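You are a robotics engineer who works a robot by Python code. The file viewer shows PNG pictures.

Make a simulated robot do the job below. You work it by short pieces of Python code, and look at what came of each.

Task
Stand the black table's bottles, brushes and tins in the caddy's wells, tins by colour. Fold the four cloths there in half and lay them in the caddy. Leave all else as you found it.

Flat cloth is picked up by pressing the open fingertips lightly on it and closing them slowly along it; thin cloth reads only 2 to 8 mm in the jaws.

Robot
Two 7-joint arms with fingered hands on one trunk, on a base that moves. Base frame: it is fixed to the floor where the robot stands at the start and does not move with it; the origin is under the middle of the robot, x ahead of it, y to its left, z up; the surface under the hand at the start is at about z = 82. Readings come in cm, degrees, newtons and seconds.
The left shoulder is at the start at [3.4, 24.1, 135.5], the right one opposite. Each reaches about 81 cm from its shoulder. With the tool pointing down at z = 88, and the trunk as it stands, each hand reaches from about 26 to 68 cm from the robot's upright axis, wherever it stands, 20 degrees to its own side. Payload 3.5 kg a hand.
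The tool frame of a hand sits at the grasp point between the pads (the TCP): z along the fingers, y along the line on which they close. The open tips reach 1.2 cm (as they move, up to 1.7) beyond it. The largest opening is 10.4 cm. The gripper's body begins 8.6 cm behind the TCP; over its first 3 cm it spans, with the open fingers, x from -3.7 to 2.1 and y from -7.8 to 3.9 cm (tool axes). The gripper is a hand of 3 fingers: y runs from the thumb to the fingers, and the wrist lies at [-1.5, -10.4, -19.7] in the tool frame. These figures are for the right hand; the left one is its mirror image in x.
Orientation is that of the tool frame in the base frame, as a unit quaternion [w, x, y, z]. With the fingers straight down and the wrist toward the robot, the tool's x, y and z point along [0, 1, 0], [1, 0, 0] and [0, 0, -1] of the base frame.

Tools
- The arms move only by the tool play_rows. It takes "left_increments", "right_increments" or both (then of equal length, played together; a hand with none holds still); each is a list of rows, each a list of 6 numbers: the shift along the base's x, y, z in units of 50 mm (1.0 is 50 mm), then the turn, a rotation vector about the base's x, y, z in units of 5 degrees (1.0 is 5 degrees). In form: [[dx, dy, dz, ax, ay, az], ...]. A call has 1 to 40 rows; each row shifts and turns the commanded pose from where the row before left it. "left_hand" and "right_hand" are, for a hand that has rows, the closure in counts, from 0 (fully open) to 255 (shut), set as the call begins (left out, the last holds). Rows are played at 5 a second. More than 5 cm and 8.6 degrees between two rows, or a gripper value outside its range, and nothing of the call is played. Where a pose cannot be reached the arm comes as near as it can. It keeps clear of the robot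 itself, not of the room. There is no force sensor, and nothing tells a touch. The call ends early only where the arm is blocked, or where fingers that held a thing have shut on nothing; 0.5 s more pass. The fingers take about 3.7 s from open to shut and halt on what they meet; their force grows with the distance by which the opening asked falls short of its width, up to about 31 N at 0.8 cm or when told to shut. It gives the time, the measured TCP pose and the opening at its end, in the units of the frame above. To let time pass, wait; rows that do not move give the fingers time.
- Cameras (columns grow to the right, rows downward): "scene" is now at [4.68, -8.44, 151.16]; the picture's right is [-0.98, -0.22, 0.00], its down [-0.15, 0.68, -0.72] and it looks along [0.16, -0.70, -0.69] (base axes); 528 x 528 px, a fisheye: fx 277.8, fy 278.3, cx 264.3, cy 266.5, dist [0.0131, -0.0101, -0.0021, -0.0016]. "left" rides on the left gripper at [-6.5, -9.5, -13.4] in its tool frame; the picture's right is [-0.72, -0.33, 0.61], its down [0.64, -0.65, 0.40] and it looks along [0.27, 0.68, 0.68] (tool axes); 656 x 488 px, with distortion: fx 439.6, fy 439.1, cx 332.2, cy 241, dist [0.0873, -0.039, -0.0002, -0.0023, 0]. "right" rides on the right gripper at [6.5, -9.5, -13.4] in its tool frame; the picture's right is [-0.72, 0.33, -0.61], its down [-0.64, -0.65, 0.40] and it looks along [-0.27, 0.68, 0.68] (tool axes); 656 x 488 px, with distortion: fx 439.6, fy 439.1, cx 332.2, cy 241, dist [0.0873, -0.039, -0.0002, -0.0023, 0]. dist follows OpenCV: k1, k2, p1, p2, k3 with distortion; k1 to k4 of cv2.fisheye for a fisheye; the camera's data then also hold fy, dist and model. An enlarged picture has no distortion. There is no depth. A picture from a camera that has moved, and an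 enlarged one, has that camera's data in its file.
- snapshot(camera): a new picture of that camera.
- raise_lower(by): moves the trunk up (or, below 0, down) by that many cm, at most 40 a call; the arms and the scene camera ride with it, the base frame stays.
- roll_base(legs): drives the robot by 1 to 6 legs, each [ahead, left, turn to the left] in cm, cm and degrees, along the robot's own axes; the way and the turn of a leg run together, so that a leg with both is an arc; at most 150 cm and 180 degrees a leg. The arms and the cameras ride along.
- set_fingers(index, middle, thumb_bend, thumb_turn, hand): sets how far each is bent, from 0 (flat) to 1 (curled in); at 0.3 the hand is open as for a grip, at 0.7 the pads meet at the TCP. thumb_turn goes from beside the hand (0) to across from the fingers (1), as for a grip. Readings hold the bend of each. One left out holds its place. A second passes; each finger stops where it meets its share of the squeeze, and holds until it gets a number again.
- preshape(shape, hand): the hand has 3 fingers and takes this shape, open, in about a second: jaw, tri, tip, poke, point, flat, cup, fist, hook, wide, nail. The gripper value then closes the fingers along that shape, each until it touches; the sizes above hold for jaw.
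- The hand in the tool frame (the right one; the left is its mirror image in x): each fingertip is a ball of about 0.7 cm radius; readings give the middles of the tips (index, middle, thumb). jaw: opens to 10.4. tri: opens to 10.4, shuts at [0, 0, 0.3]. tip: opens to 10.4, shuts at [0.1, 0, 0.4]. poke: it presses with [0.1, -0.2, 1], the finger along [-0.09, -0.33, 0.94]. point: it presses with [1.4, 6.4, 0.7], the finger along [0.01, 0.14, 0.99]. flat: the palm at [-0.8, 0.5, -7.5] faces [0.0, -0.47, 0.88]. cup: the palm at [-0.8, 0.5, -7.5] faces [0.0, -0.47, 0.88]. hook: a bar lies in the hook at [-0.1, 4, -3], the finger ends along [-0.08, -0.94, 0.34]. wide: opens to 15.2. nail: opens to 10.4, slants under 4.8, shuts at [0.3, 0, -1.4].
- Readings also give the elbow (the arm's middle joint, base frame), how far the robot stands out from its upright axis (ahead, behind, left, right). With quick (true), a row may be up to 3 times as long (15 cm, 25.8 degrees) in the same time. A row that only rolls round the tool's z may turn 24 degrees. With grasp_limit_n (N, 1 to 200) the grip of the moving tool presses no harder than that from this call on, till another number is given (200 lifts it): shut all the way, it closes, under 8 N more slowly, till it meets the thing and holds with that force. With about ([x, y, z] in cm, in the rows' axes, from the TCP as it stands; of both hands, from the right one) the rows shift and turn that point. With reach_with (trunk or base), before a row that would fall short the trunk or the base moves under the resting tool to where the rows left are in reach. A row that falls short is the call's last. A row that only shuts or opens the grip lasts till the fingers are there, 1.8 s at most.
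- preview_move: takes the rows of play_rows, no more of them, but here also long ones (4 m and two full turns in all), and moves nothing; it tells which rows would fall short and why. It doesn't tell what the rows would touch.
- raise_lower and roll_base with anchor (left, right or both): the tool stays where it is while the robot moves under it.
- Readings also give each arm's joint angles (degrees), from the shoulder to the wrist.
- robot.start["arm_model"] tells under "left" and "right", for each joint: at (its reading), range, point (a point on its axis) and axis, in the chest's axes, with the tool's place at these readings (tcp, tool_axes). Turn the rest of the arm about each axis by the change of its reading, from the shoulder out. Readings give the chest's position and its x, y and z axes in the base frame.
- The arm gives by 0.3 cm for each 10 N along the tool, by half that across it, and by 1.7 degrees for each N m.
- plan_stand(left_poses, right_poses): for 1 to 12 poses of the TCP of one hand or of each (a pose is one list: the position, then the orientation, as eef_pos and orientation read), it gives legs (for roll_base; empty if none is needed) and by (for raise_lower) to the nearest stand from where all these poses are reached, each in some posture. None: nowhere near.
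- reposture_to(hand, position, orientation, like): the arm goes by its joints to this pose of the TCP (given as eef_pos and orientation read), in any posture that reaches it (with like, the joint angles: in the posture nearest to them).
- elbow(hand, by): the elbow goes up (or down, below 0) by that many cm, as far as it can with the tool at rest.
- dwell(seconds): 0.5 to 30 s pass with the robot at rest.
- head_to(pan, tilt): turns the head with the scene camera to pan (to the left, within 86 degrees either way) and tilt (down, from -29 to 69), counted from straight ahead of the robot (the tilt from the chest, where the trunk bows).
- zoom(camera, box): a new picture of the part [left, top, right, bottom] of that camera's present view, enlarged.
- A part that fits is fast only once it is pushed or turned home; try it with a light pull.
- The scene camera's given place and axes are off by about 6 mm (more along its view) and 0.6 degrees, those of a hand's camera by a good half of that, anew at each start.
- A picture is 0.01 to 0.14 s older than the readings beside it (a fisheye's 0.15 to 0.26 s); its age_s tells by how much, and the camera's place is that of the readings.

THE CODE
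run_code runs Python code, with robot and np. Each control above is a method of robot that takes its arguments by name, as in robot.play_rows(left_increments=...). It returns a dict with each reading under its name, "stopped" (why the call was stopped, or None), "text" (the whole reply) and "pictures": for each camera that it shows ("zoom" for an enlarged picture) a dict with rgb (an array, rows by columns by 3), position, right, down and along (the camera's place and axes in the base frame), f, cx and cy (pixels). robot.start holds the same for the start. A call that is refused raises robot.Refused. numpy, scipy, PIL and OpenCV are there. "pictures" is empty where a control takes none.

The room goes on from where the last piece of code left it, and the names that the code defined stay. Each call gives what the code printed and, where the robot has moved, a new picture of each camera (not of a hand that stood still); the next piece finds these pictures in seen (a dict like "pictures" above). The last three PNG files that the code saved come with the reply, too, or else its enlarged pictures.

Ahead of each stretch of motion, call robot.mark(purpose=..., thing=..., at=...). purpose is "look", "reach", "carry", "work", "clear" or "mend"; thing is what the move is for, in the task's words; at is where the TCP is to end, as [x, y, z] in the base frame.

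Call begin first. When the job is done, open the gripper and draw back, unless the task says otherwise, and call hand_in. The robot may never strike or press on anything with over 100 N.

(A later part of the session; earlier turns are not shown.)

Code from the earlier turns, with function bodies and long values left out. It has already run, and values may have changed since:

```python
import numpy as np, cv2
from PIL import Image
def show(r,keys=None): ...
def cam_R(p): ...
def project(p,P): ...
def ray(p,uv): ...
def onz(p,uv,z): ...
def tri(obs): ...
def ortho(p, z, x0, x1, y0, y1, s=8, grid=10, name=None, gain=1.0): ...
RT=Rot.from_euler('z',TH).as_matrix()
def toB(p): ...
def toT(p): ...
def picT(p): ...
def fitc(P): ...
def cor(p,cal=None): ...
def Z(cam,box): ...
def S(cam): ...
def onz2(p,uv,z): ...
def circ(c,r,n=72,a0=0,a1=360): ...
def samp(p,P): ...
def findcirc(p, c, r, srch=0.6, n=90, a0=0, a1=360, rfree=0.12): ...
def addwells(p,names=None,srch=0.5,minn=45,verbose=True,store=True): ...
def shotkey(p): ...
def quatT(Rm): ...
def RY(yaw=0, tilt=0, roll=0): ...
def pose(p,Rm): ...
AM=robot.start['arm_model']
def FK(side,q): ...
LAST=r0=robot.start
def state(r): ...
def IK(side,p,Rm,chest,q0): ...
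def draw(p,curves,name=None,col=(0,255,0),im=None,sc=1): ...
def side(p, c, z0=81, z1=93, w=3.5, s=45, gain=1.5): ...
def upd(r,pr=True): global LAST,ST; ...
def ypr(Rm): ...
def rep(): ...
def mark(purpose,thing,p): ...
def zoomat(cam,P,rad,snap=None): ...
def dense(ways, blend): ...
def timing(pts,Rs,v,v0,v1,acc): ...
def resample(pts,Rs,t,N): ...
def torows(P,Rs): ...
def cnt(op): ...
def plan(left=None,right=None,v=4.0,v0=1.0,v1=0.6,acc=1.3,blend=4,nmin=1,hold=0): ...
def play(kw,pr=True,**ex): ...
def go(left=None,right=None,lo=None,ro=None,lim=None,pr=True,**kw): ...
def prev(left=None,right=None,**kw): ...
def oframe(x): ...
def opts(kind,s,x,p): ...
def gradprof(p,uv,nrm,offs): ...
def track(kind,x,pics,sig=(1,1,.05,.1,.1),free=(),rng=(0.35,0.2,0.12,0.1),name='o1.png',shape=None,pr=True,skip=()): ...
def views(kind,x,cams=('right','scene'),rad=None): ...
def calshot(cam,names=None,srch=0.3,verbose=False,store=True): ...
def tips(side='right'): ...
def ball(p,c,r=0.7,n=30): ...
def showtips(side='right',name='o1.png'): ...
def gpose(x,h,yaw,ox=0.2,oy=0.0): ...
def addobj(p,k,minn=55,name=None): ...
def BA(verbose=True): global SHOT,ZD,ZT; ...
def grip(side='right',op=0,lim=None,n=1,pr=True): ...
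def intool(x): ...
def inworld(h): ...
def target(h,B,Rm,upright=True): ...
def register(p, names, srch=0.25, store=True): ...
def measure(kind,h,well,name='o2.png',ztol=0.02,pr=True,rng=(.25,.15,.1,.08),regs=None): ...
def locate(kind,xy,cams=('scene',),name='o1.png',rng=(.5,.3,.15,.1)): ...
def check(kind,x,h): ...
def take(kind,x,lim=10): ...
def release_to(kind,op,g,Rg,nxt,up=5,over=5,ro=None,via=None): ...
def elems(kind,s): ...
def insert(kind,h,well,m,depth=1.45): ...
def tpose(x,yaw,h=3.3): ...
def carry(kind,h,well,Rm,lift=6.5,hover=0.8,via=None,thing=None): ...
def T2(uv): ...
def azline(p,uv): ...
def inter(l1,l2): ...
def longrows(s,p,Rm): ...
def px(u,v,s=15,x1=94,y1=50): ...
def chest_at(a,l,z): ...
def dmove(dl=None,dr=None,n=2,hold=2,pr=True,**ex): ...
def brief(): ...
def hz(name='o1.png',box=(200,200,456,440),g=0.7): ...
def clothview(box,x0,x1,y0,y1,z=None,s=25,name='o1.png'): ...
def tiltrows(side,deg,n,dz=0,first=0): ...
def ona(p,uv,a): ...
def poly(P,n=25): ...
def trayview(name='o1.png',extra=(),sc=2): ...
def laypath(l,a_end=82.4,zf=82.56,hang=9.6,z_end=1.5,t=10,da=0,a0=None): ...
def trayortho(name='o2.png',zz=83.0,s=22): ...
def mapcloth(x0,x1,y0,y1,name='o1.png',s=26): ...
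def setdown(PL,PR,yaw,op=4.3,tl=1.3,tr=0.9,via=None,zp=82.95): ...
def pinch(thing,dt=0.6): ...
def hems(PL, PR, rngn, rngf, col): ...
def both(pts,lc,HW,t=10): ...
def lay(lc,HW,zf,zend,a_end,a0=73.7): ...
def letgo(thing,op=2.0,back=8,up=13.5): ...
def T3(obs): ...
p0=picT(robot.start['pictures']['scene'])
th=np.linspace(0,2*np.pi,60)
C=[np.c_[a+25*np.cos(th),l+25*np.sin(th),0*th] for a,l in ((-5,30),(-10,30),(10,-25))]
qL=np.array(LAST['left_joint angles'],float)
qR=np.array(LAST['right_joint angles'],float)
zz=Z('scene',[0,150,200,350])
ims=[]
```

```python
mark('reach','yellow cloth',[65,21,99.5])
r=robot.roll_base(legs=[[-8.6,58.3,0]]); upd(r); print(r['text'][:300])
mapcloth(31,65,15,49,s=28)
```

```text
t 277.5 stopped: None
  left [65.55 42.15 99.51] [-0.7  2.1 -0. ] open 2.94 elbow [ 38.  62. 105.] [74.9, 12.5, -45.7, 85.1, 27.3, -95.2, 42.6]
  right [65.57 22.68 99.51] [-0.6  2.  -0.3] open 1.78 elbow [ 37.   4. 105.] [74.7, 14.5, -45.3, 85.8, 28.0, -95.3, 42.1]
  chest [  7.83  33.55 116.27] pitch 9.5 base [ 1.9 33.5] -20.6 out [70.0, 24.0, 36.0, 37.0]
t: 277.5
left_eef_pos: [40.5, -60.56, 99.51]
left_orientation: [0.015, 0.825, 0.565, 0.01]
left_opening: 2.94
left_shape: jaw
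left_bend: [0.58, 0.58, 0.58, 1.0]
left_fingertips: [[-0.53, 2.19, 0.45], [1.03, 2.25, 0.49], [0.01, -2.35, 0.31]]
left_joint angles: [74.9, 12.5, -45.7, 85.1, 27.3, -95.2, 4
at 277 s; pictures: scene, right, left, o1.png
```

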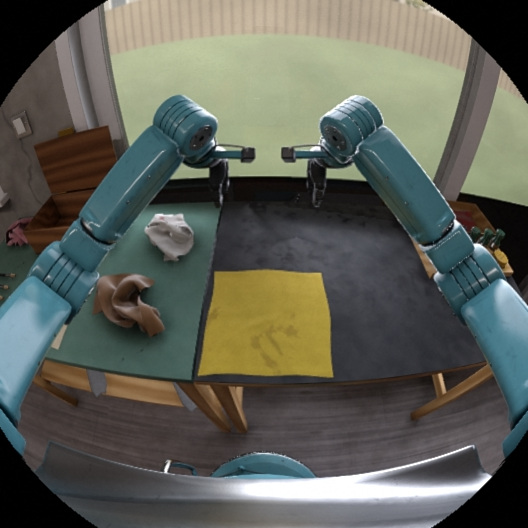

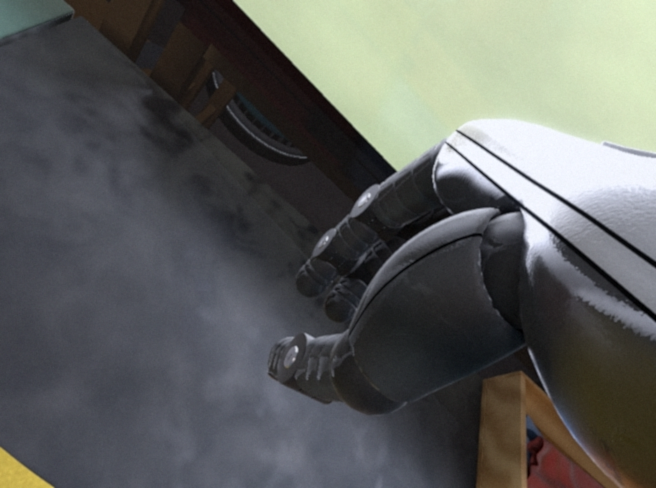

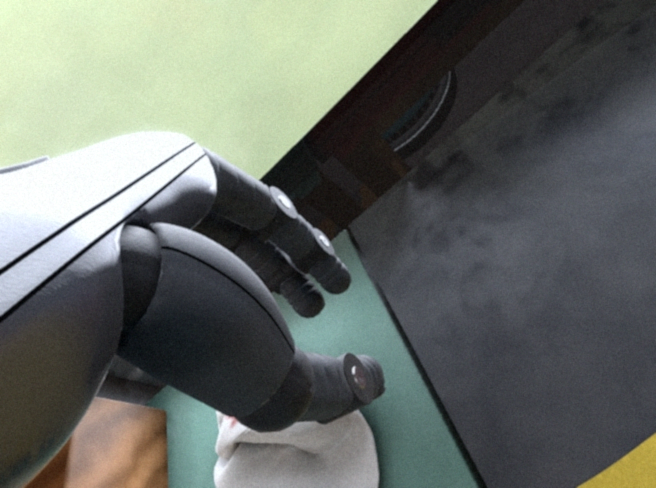

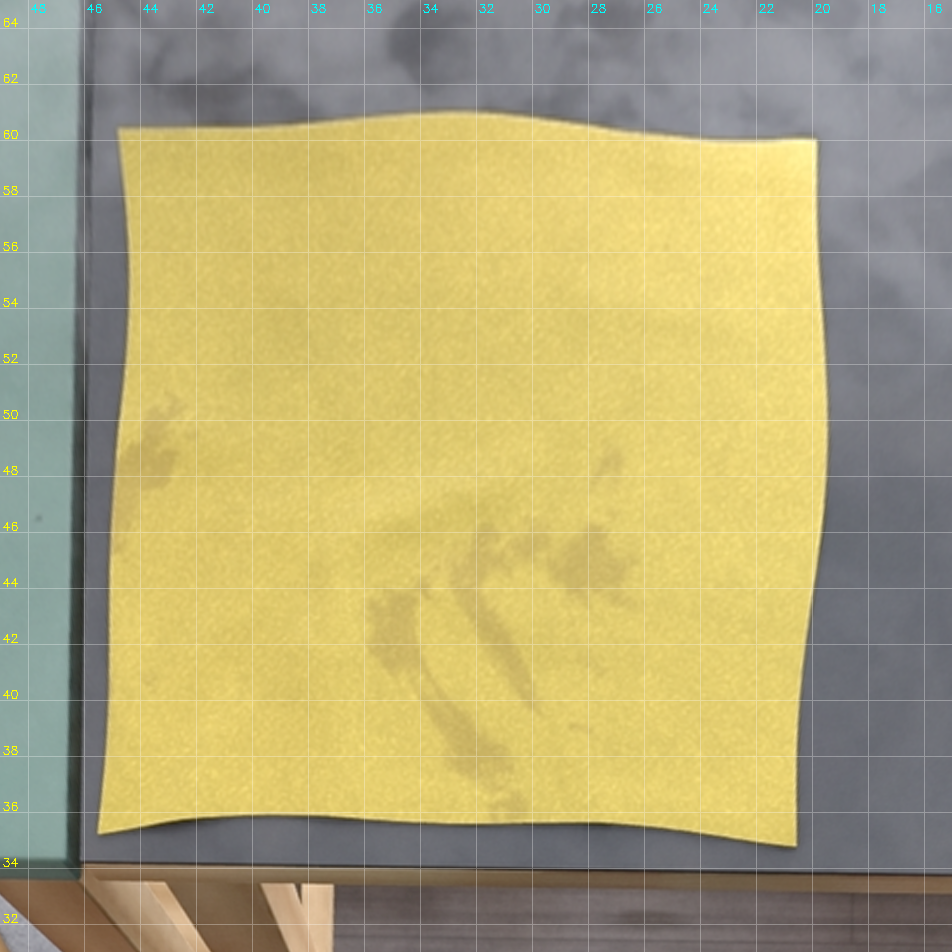

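```python
PL=np.array([48.15,42.1]); PR=np.array([47.65,22.45]); yaw=-1.3
mark('reach','yellow cloth',[*PR,82.9])
via=([([54,42.1,92.5],RY(yaw,1.5))],[([53.7,22.5,92.5],RY(yaw,1.5))])
L=via[0]+[(np.r_[PL,87],RY(yaw,.7)),np.r_[PL,83.9]]; Rr=via[1]+[(np.r_[PR,87],RY(yaw,.2)),np.r_[PR,83.9]]
kw=plan(L,Rr,v=3,v0=.8,v1=.4,blend=2.5); t=robot.preview_move(**kw)['text']; print(t)
if 'short' not in t:
    play(kw,left_hand=cnt(5.4),right_hand=cnt(5.4))
    go([(np.r_[PL,82.87],RY(yaw,.7))],[(np.r_[PR,82.87],RY(yaw,.2))],v=.4,v0=.4,v1=.25,hold=2,pr=False); brief()
    YC=(1,0.3,-1.3)
    h0=hems(PL,PR,(34.3,41),(55,63),YC)
    hz('o3.png',box=(0,0,656,488),g=0.8)
```

```text
every row is in reach
left fingertips at the last pose, as now bent (base frame): [[26.0, -55.9, 83.5], [26.6, -54.3, 83.5], [22.0, -53.7, 83.6]]
right fingertips at the last pose, as now bent (base frame): [[18.6, -72.9, 83.5], [18.0, -74.4, 83.5], [15.1, -72.1, 83.6]]
t 280.0 stopped: None
  left [48.12 42.1  83.9 ] [-1.3  0.5 -0.2] open 5.32 elbow [28. 68. 94.] [44.7, 25.3, -56.6, 122.0, 12.1, -98.4, 60.8]
  right [47.57 22.48 83.89] [-1.3  0.3 -0.2] open 5.11 elbow [26. -3. 94.] [43.5, 28.2, -55.1, 124.3, 12.7, -99.2, 61.4]
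  chest [  7.82  33.56 116.25] pitch 9.5 base [ 1.9 33.5] -20.6 out [53.0, 24.0, 42.0, 43.0]
left [48.15 42.13 83.22] [-1.3  0.8  0.3] open 5.39 [[-0.64, 3.36, 0.45], [1.1, 3.39, 0.33], [-0.04, -3.46, 0.3]] [0.49, 0.49, 0.5, 1.0]
right [47.67 22.41 83.2 ] [-1.1  0.2 -0.1] open 5.39 [[0.6, 3.38, 0.43], [-1.11, 3.35, 0.48], [0.0, -3.54, 0.37]] [0.49, 0.5, 0.49, 1.0]
t 281.5 None
hems {'left': [35.66, 60.52], 'right': [34.94, 60.08]}
at 282 s; pictures: scene, right, left, o3.png
```

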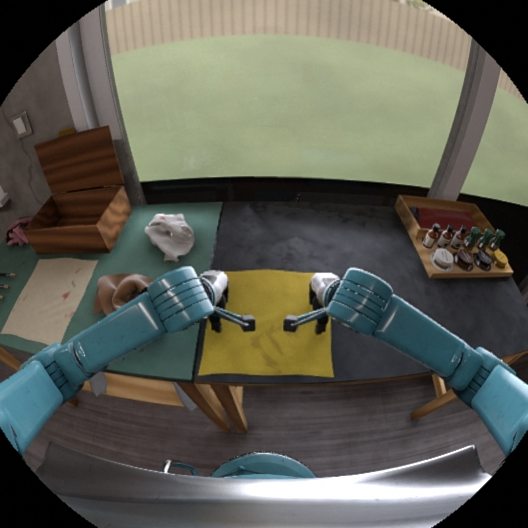

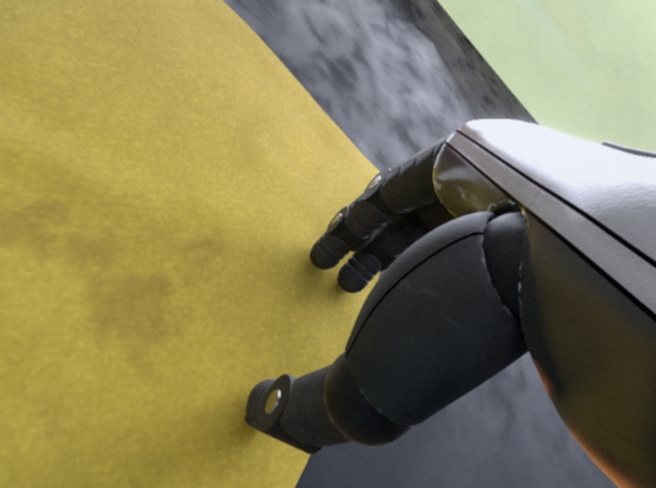

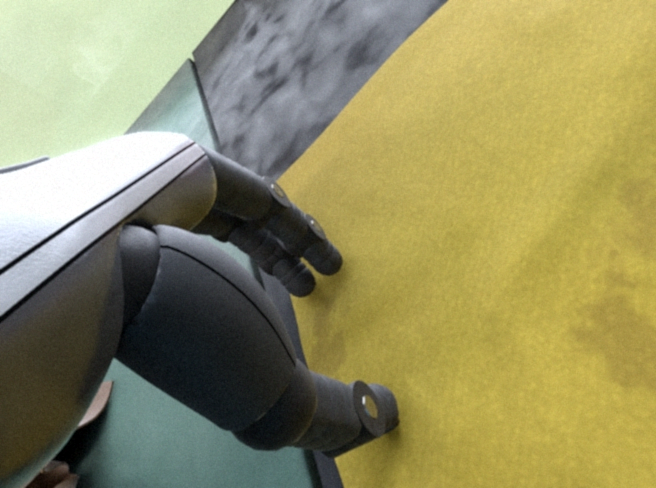

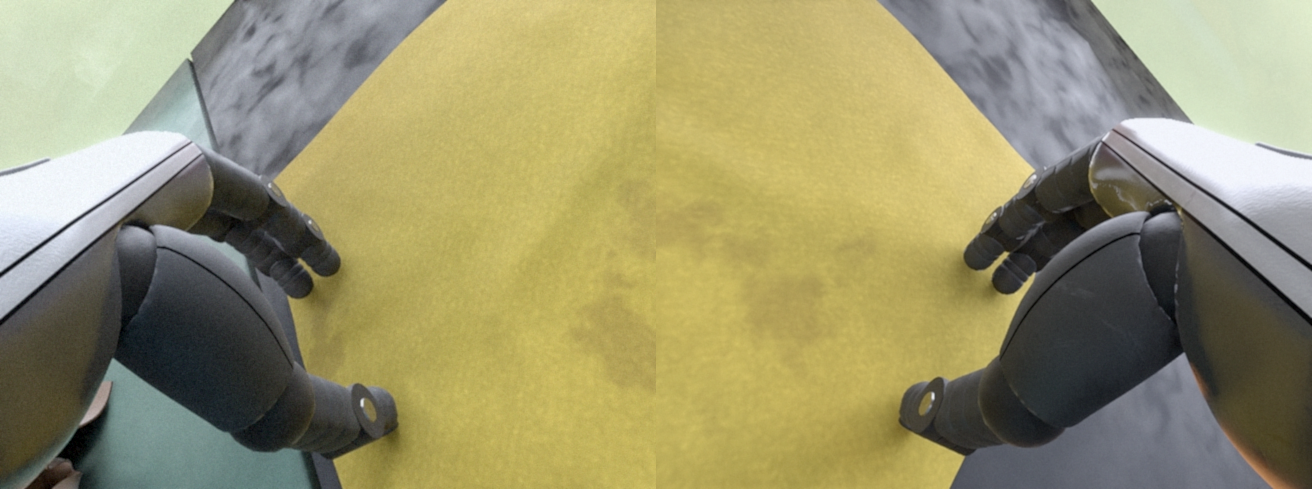

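```python
mark('work','yellow cloth',[*PR,83.2])
play({'left_increments':[[0.]*6],'right_increments':[[0.]*6]},pr=False,left_hand=cnt(3.6),right_hand=cnt(3.6),grasp_limit_n=12); brief()
h1=hems(PL,PR,(34.3,41),(55,63),YC)
print({s:np.round(np.array(h1[s])-h0[s],2) for s in h1})
mapcloth(31,65,15,49,s=24)
hz('o3.png',box=(0,0,656,488),g=0.8)
```

```text
left [48.27 42.1  83.09] [-1.3  1.1  0.2] open 2.8 [[-0.61, 1.47, 0.17], [1.1, 2.07, 0.32], [-0.06, -1.59, 0.17]] [0.66, 0.61, 0.6, 1.0]
right [47.77 22.43 83.08] [-1.1  0.3 -0.1] open 2.69 [[0.59, 1.5, 0.38], [-1.05, 1.84, 0.29], [0.07, -1.53, 0.15]] [0.65, 0.62, 0.6, 1.0]
t 283.1 None
hems {'left': [37.94, 59.64], 'right': [36.9, 59.56]}
{'left': array([ 2.28, -0.88]), 'right': array([ 1.96, -0.52])}
at 283 s; pictures: scene, right, left, o1.png, o3.png
```

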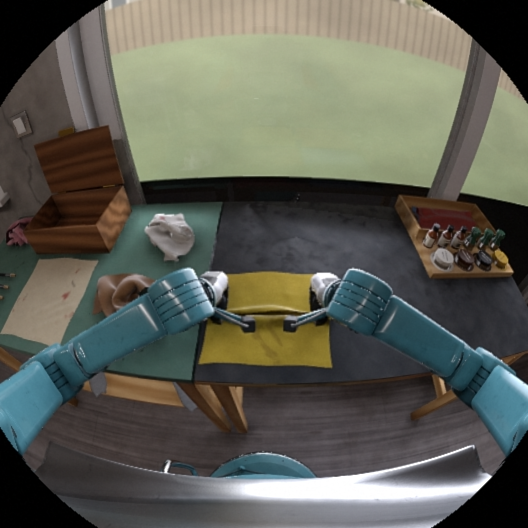

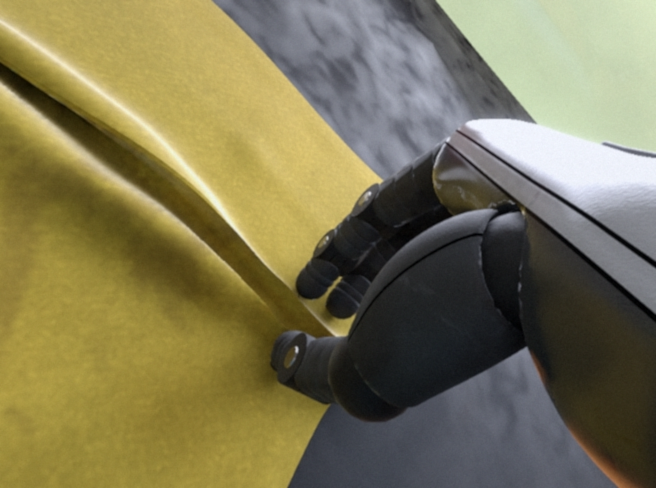

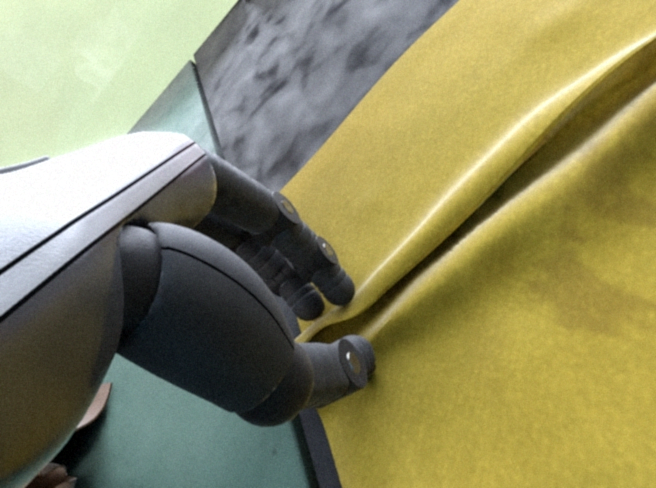

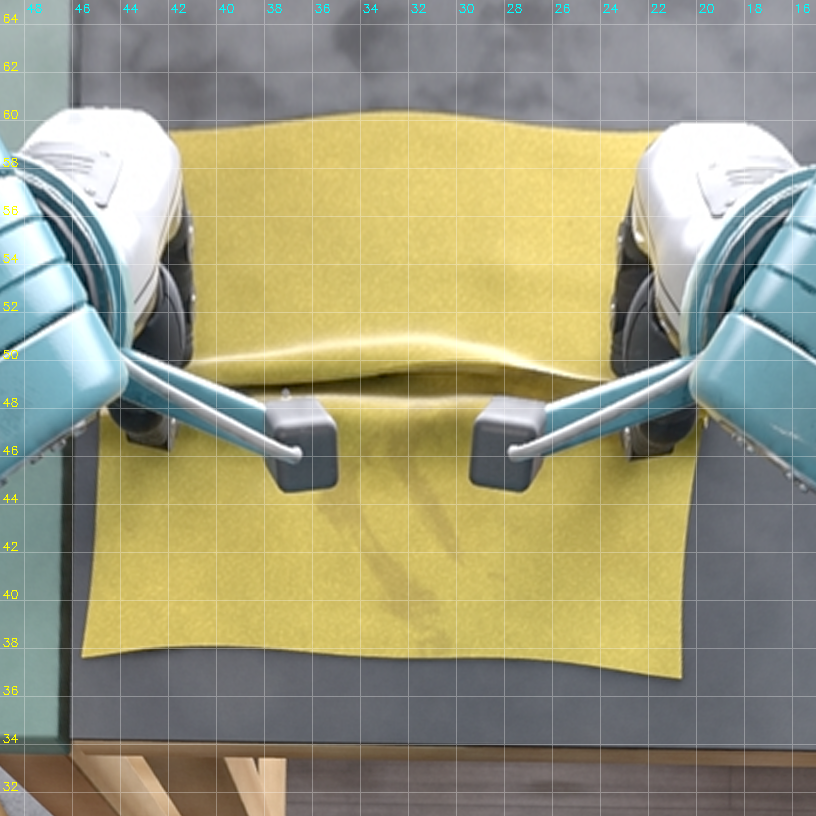

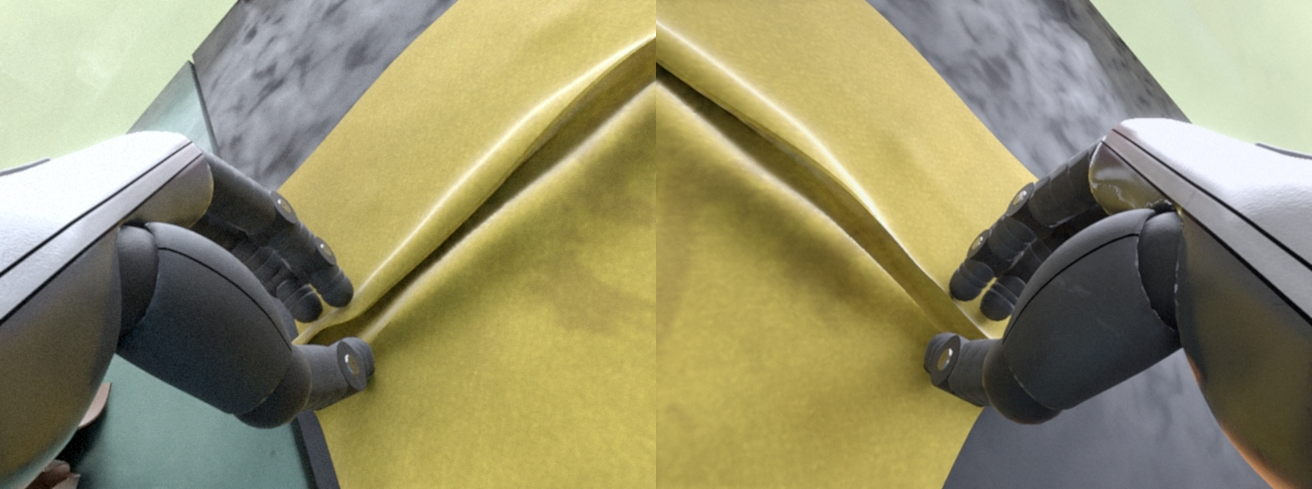

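```python
hz('o3.png',box=(240,240,440,420),g=0.9)
```

```text
at 283 s; pictures: o3.png
```

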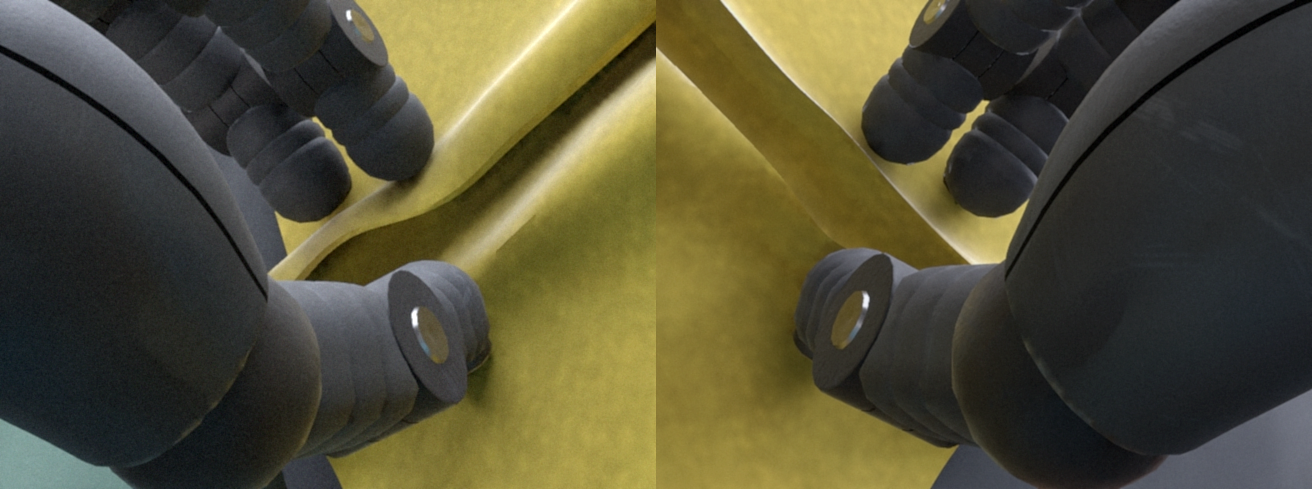

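```python
go([(np.r_[PL+[-0.1,0],82.85],RY(yaw,0.15))],[(np.r_[PR+[-0.1,0],82.85],RY(yaw,-0.2))],v=.3,v0=.3,v1=.3,pr=False)
play({'left_increments':[[0.]*6]*2,'right_increments':[[0.]*6]*2},pr=False,left_hand=255,right_hand=255,grasp_limit_n=12); brief()
h2=hems(PL,PR,(34.3,42),(54,63),YC)
print({s:np.round(np.array(h2[s])-h0[s],2) for s in h2})
mapcloth(31,65,15,49,s=24)
hz('o3.png',box=(160,160,520,460),g=0.9)
```

```text
left [48.16 42.1  83.06] [-1.5  0.5 -0.1] open 1.5 [[-0.47, 0.72, 0.17], [1.08, 1.12, 0.17], [-0.11, -0.69, -0.05]] [0.71, 0.67, 0.64, 1.0]
right [47.67 22.41 83.04] [-1.8 -0.1  0.6] open 1.05 [[0.62, 0.73, 0.23], [-1.09, 0.68, 0.17], [0.12, -0.34, -0.23]] [0.71, 0.71, 0.66, 1.0]
t 285.1 None
hems {'left': [38.54, 58.52], 'right': [37.18, 58.6]}
{'left': array([ 2.88, -2.  ]), 'right': array([ 2.24, -1.48])}
at 285 s; pictures: scene, right, left, o1.png, o3.png
```

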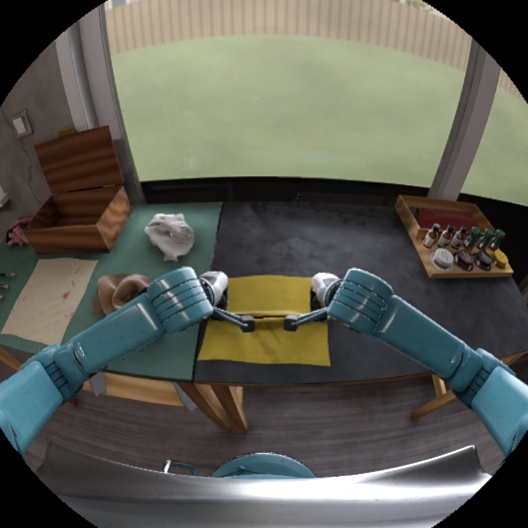

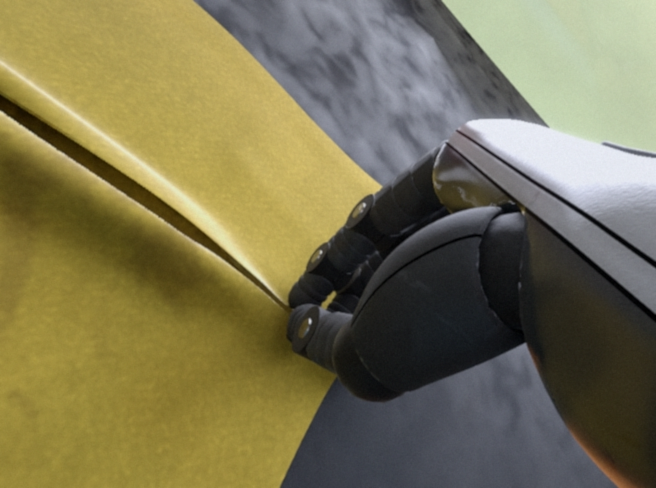

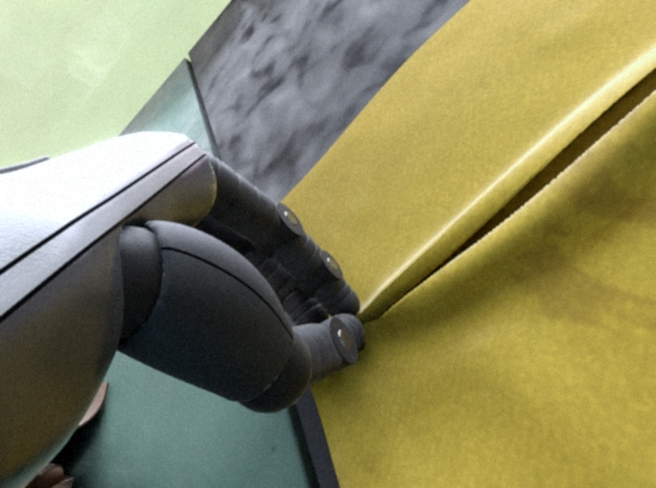

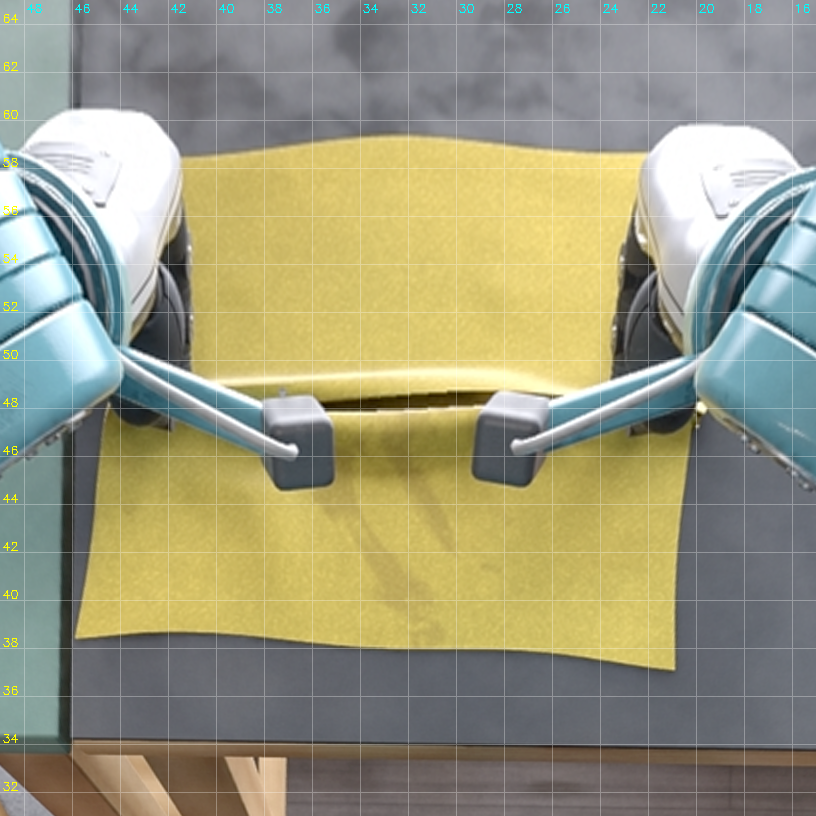

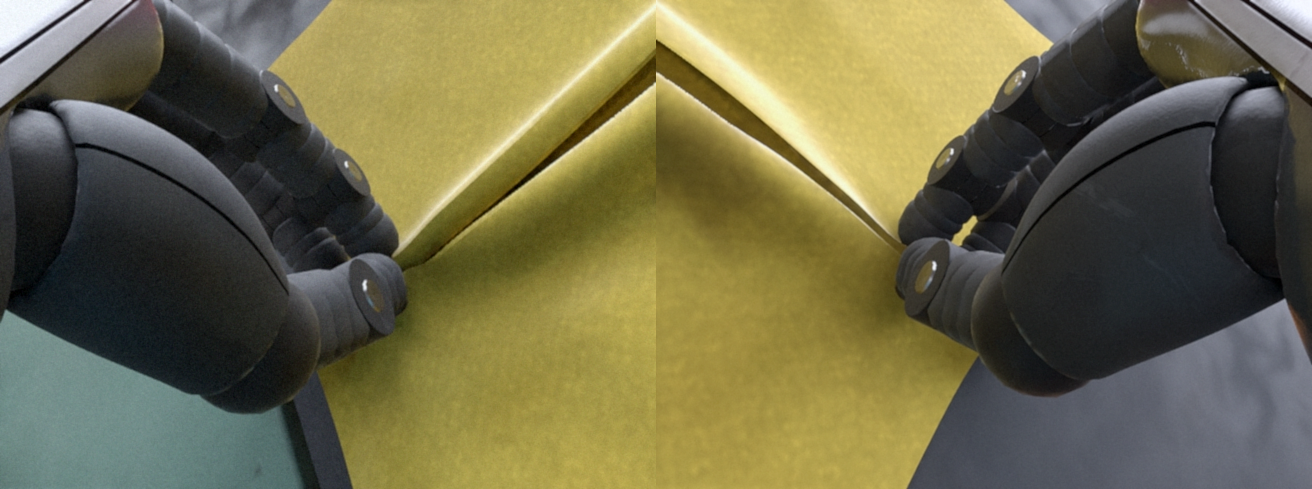

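```python
dmove([0,0,0.5],[0,0,0.5],n=3,hold=1,pr=True,left_hand=255,right_hand=255)
dmove([0,0,1.8],[0,0,1.8],n=3,hold=2,pr=True,left_hand=255,right_hand=255)
h3=hems(PL,PR,(34.3,43),(53,63),YC)
mapcloth(31,65,15,49,s=24)
hz('o3.png',box=(160,160,520,460),g=0.9)
```

```text
left [47.93 42.11 83.21] [-1.7 -0.   0. ] open 0.32 [[-0.62, 0.45, 0.29], [1.14, 0.44, 0.22], [0.06, -0.28, -0.04]] [0.71, 0.71, 0.73, 1.0]
right [47.44 22.37 83.21] [-1.7 -0.6  0.5] open 0.24 [[0.63, 0.29, 0.32], [-1.1, 0.17, 0.21], [-0.09, -0.29, -0.05]] [0.71, 0.72, 0.68, 1.0]
t 287.4 None
!! ['stopped in row 5 (right hand): the held thing left the tool; the commanded pose is now the measured one']
left [47.94 42.14 85.01] [-1.7 -0.   0.2] open 0.0 [[-0.77, 0.41, 0.37], [1.15, 0.34, 0.23], [0.06, -0.43, 0.06]] [0.71, 0.71, 0.72, 1.0]
right [47.48 22.42 84.96] [-1.7 -0.6  0.4] open 0.0 [[0.61, 0.4, 0.4], [-1.13, 0.3, 0.4], [-0.04, -0.57, 0.32]] [0.7, 0.71, 0.7, 1.0]
t 288.8 stopped in row 5 (right hand): the held thing left the tool; the commanded pose is now the measured one
hems {'left': [38.46, 58.32], 'right': [37.1, 58.4]}
at 289 s; pictures: scene, right, left, o1.png, o3.png
```

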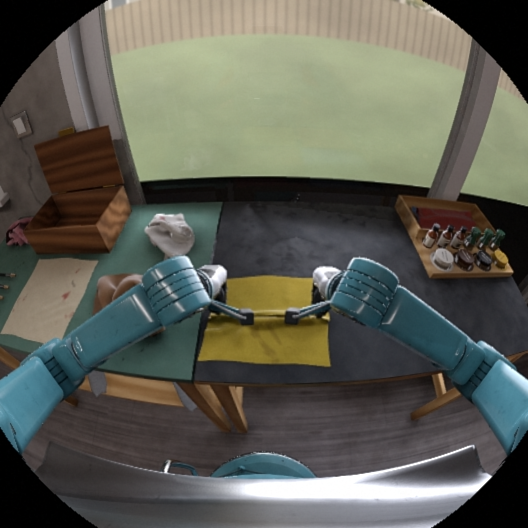

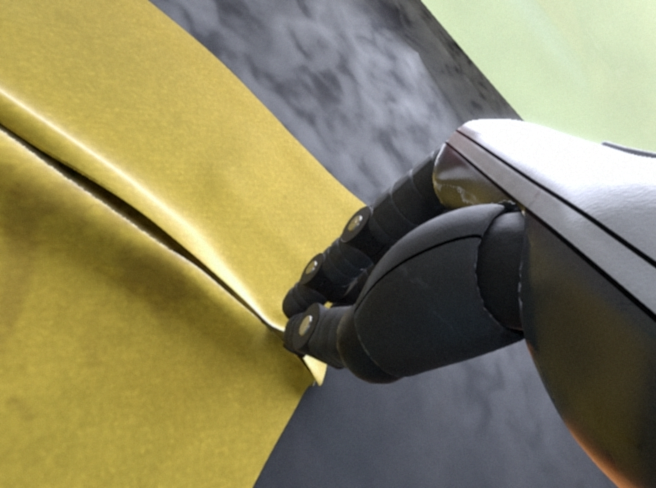

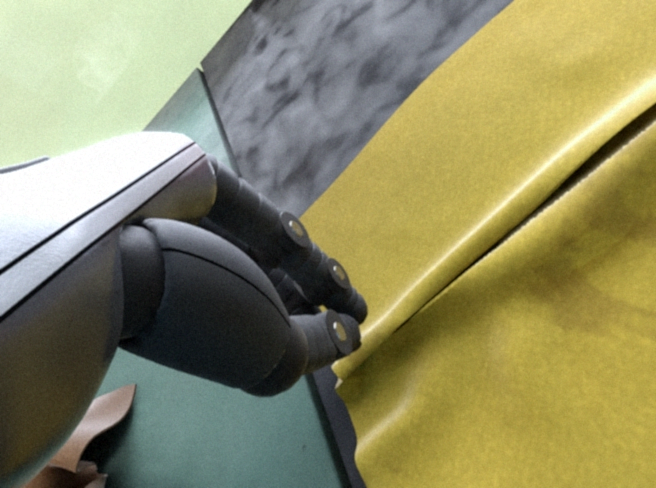

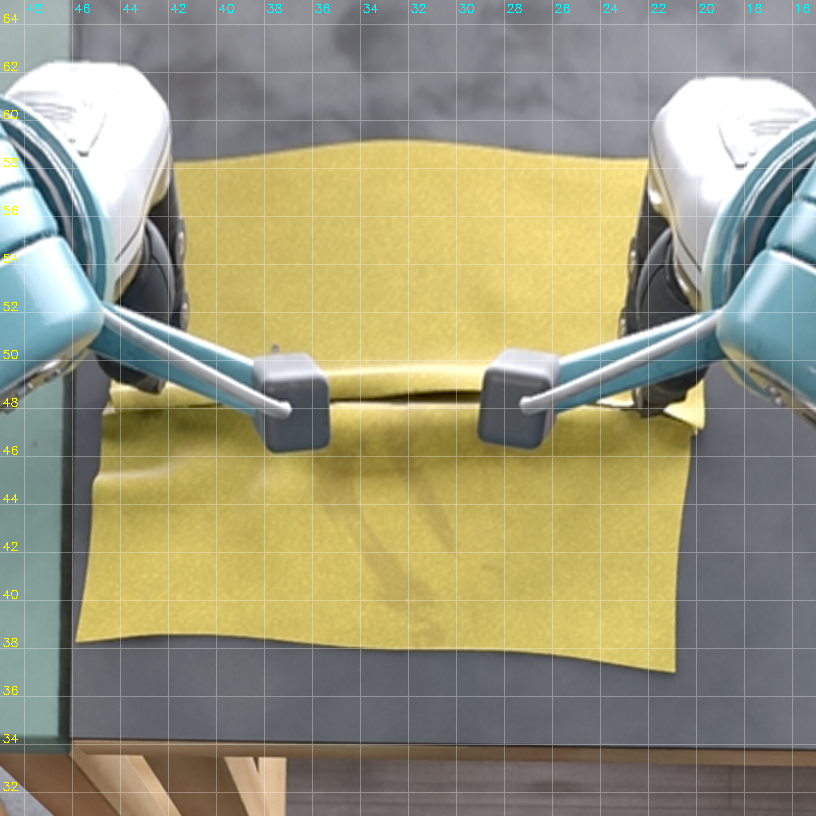

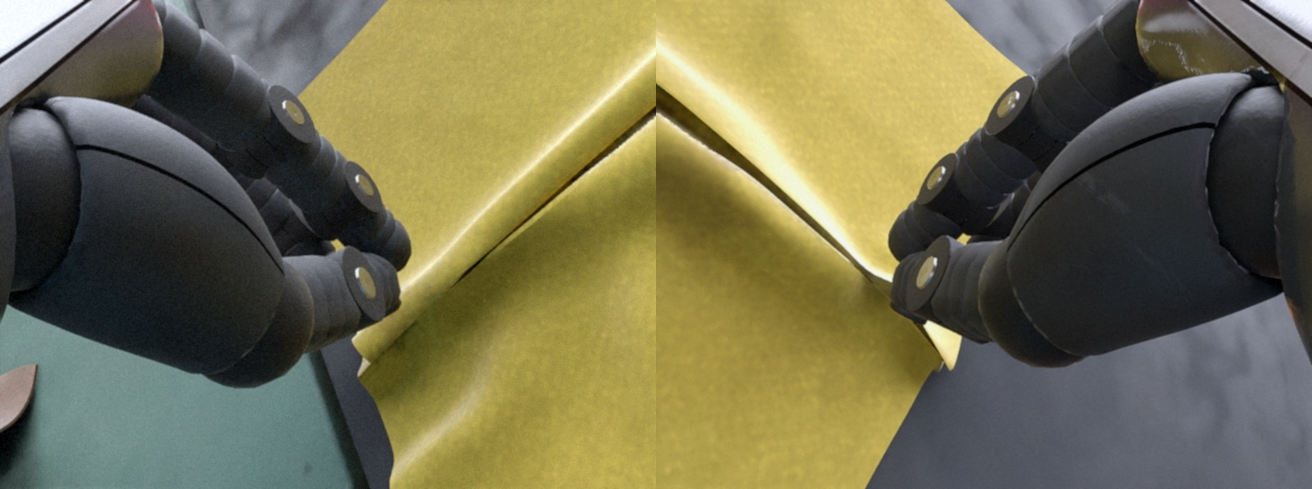

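```python
R6=RY(yaw,6)
mark('mend','yellow cloth',[45.0,22.5,83.4])
go([([47.7,42.1,85.0],R6)],[([47.0,22.5,85.0],R6)],lo=10,ro=10,v=.5,v0=.5,v1=.5,nmin=14,hold=2,pr=False); brief()
go([[47.7,42.1,83.35]],[[47.0,22.5,83.35]],v=.5,v0=.5,v1=.25,hold=1,pr=False); brief()
dmove([-2.5,0,0],[-1.9,0,0],n=6,hold=2)
h3=hems(PL,PR,(34.3,40),(54,63),YC)
mapcloth(31,65,15,49,s=24)
hz('o3.png',box=(0,0,656,488),g=0.9)
```

```text
left [47.73 42.02 85.01] [-1.2  5.8  0.1] open 9.55 [[-0.65, 5.72, 0.31], [1.14, 5.67, 0.43], [0.03, -5.86, 0.24]] [0.32, 0.32, 0.34, 0.97]
right [46.97 22.58 84.98] [-1.1  5.7  0.2] open 9.66 [[0.63, 5.45, 0.4], [-1.05, 5.69, 0.43], [0.01, -5.85, 0.17]] [0.32, 0.32, 0.34, 0.98]
t 292.2 None
left [47.65 42.08 83.54] [-1.2  5.8  0.1] open 9.55 [[-0.65, 5.72, 0.31], [1.14, 5.67, 0.43], [0.03, -5.86, 0.24]] [0.32, 0.32, 0.34, 0.97]
right [47.02 22.48 83.54] [-1.1  5.7  0.3] open 9.66 [[0.63, 5.45, 0.4], [-1.05, 5.69, 0.43], [0.01, -5.85, 0.17]] [0.32, 0.32, 0.34, 0.98]
t 293.3 None
left [45.09 42.17 83.48] [-1.2  5.8  0.1] open 9.1 [[-0.65, 5.72, 0.31], [1.14, 5.67, 0.43], [0.03, -5.75, 0.09]] [0.32, 0.32, 0.38, 0.98]
right [45.07 22.43 83.49] [-1.2  5.4  0.4] open 9.24 [[0.63, 5.45, 0.4], [-1.05, 5.69, 0.43], [-0.01, -5.42, 0.17]] [0.32, 0.32, 0.38, 0.98]
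t 295.4 None
hems {'left': [36.78, 58.36], 'right': [36.18, 58.44]}
at 298 s; pictures: scene, right, left, o1.png, o3.png
```

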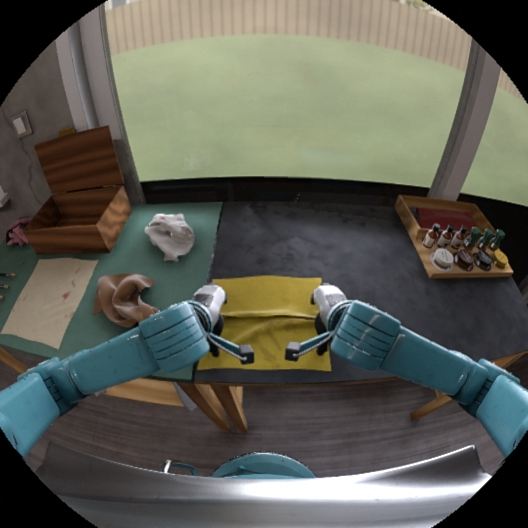

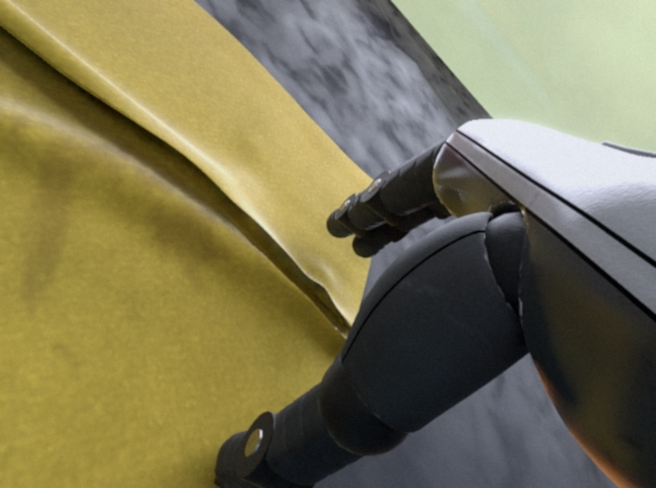

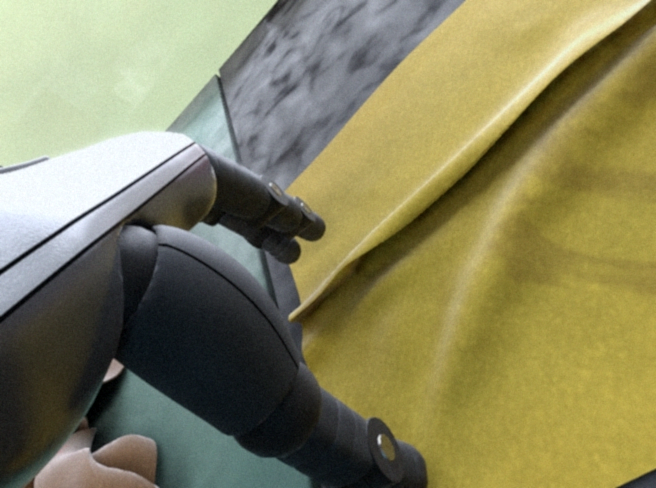

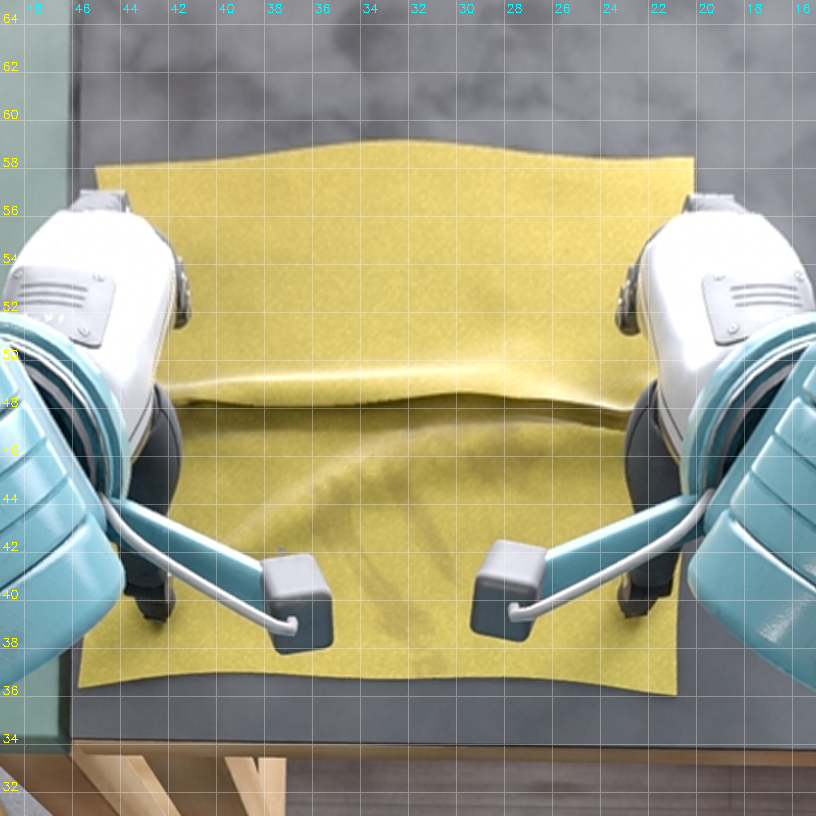

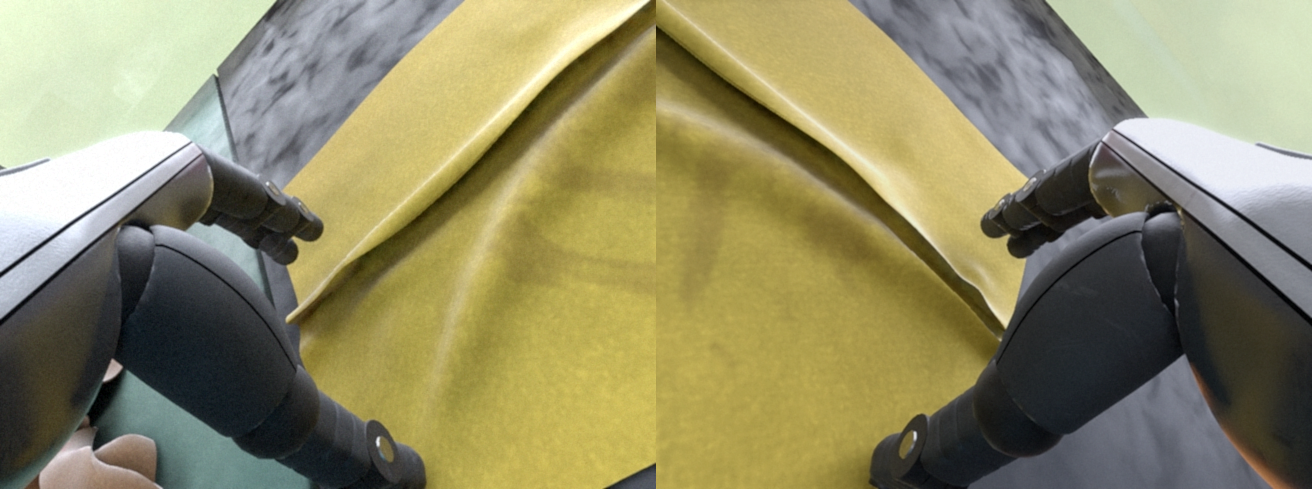

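```python
kw={'left_increments':[list(np.array([-3.2,0,0])@RT.T/5)+[0,0,0]],'right_increments':[list(np.array([-3.0,0,0])@RT.T/5)+[0,0,0]]}
t=robot.preview_move(**kw)['text']; print(t[:200])
if 'short' not in t:
    dmove([-3.2,0,0],[-3.0,0,0],n=7,hold=2); rep()
    h3=hems(PL,PR,(31,38),(54,63),YC)
    mapcloth(30,64,15,49,s=24)
    hz('o3.png',box=(0,0,656,488),g=0.9)
```

```text
every row is in reach
left fingertips at the last pose, as now bent (base frame): [[23.5, -55.0, 83.7], [24.1, -53.4, 83.6], [13.1, -50.2, 82.6]]
right fingertips at the last pose, as now bent (base f
left [42.09 42.15 83.63] [-1.1  5.9 -0. ] open 8.68 [[-0.65, 5.72, 0.31], [1.14, 5.67, 0.43], [-0.26, -4.58, 0.33]] [0.32, 0.32, 0.4, 0.98]
right [42.18 22.5  83.54] [-1.3  5.6  0.3] open 8.86 [[0.63, 5.45, 0.4], [-1.05, 5.69, 0.43], [0.17, -4.92, 0.13]] [0.32, 0.32, 0.38, 0.97]
t 302.1 None
t 302.1 stopped: None
  left [42.09 42.15 83.63] [-1.1  5.9 -0. ] open 8.68 elbow [24. 69. 92.] [37.6, 28.0, -63.5, 134.7, -1.4, -102.8, 65.9]
  right [42.18 22.5  83.54] [-1.3  5.6  0.3] open 8.86 elbow [23. -4. 93.] [36.9, 31.8, -61.7, 136.2, 0.4, -101.6, 67.3]
  chest [  7.83  33.57 116.27] pitch 9.5 base [ 1.9 33.5] -20.6 out [48.0, 24.0, 43.0, 45.0]
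hems {'left': [35.0, 58.4], 'right': [33.2, 58.48]}
at 304 s; pictures: scene, right, left, o1.png, o3.png
```

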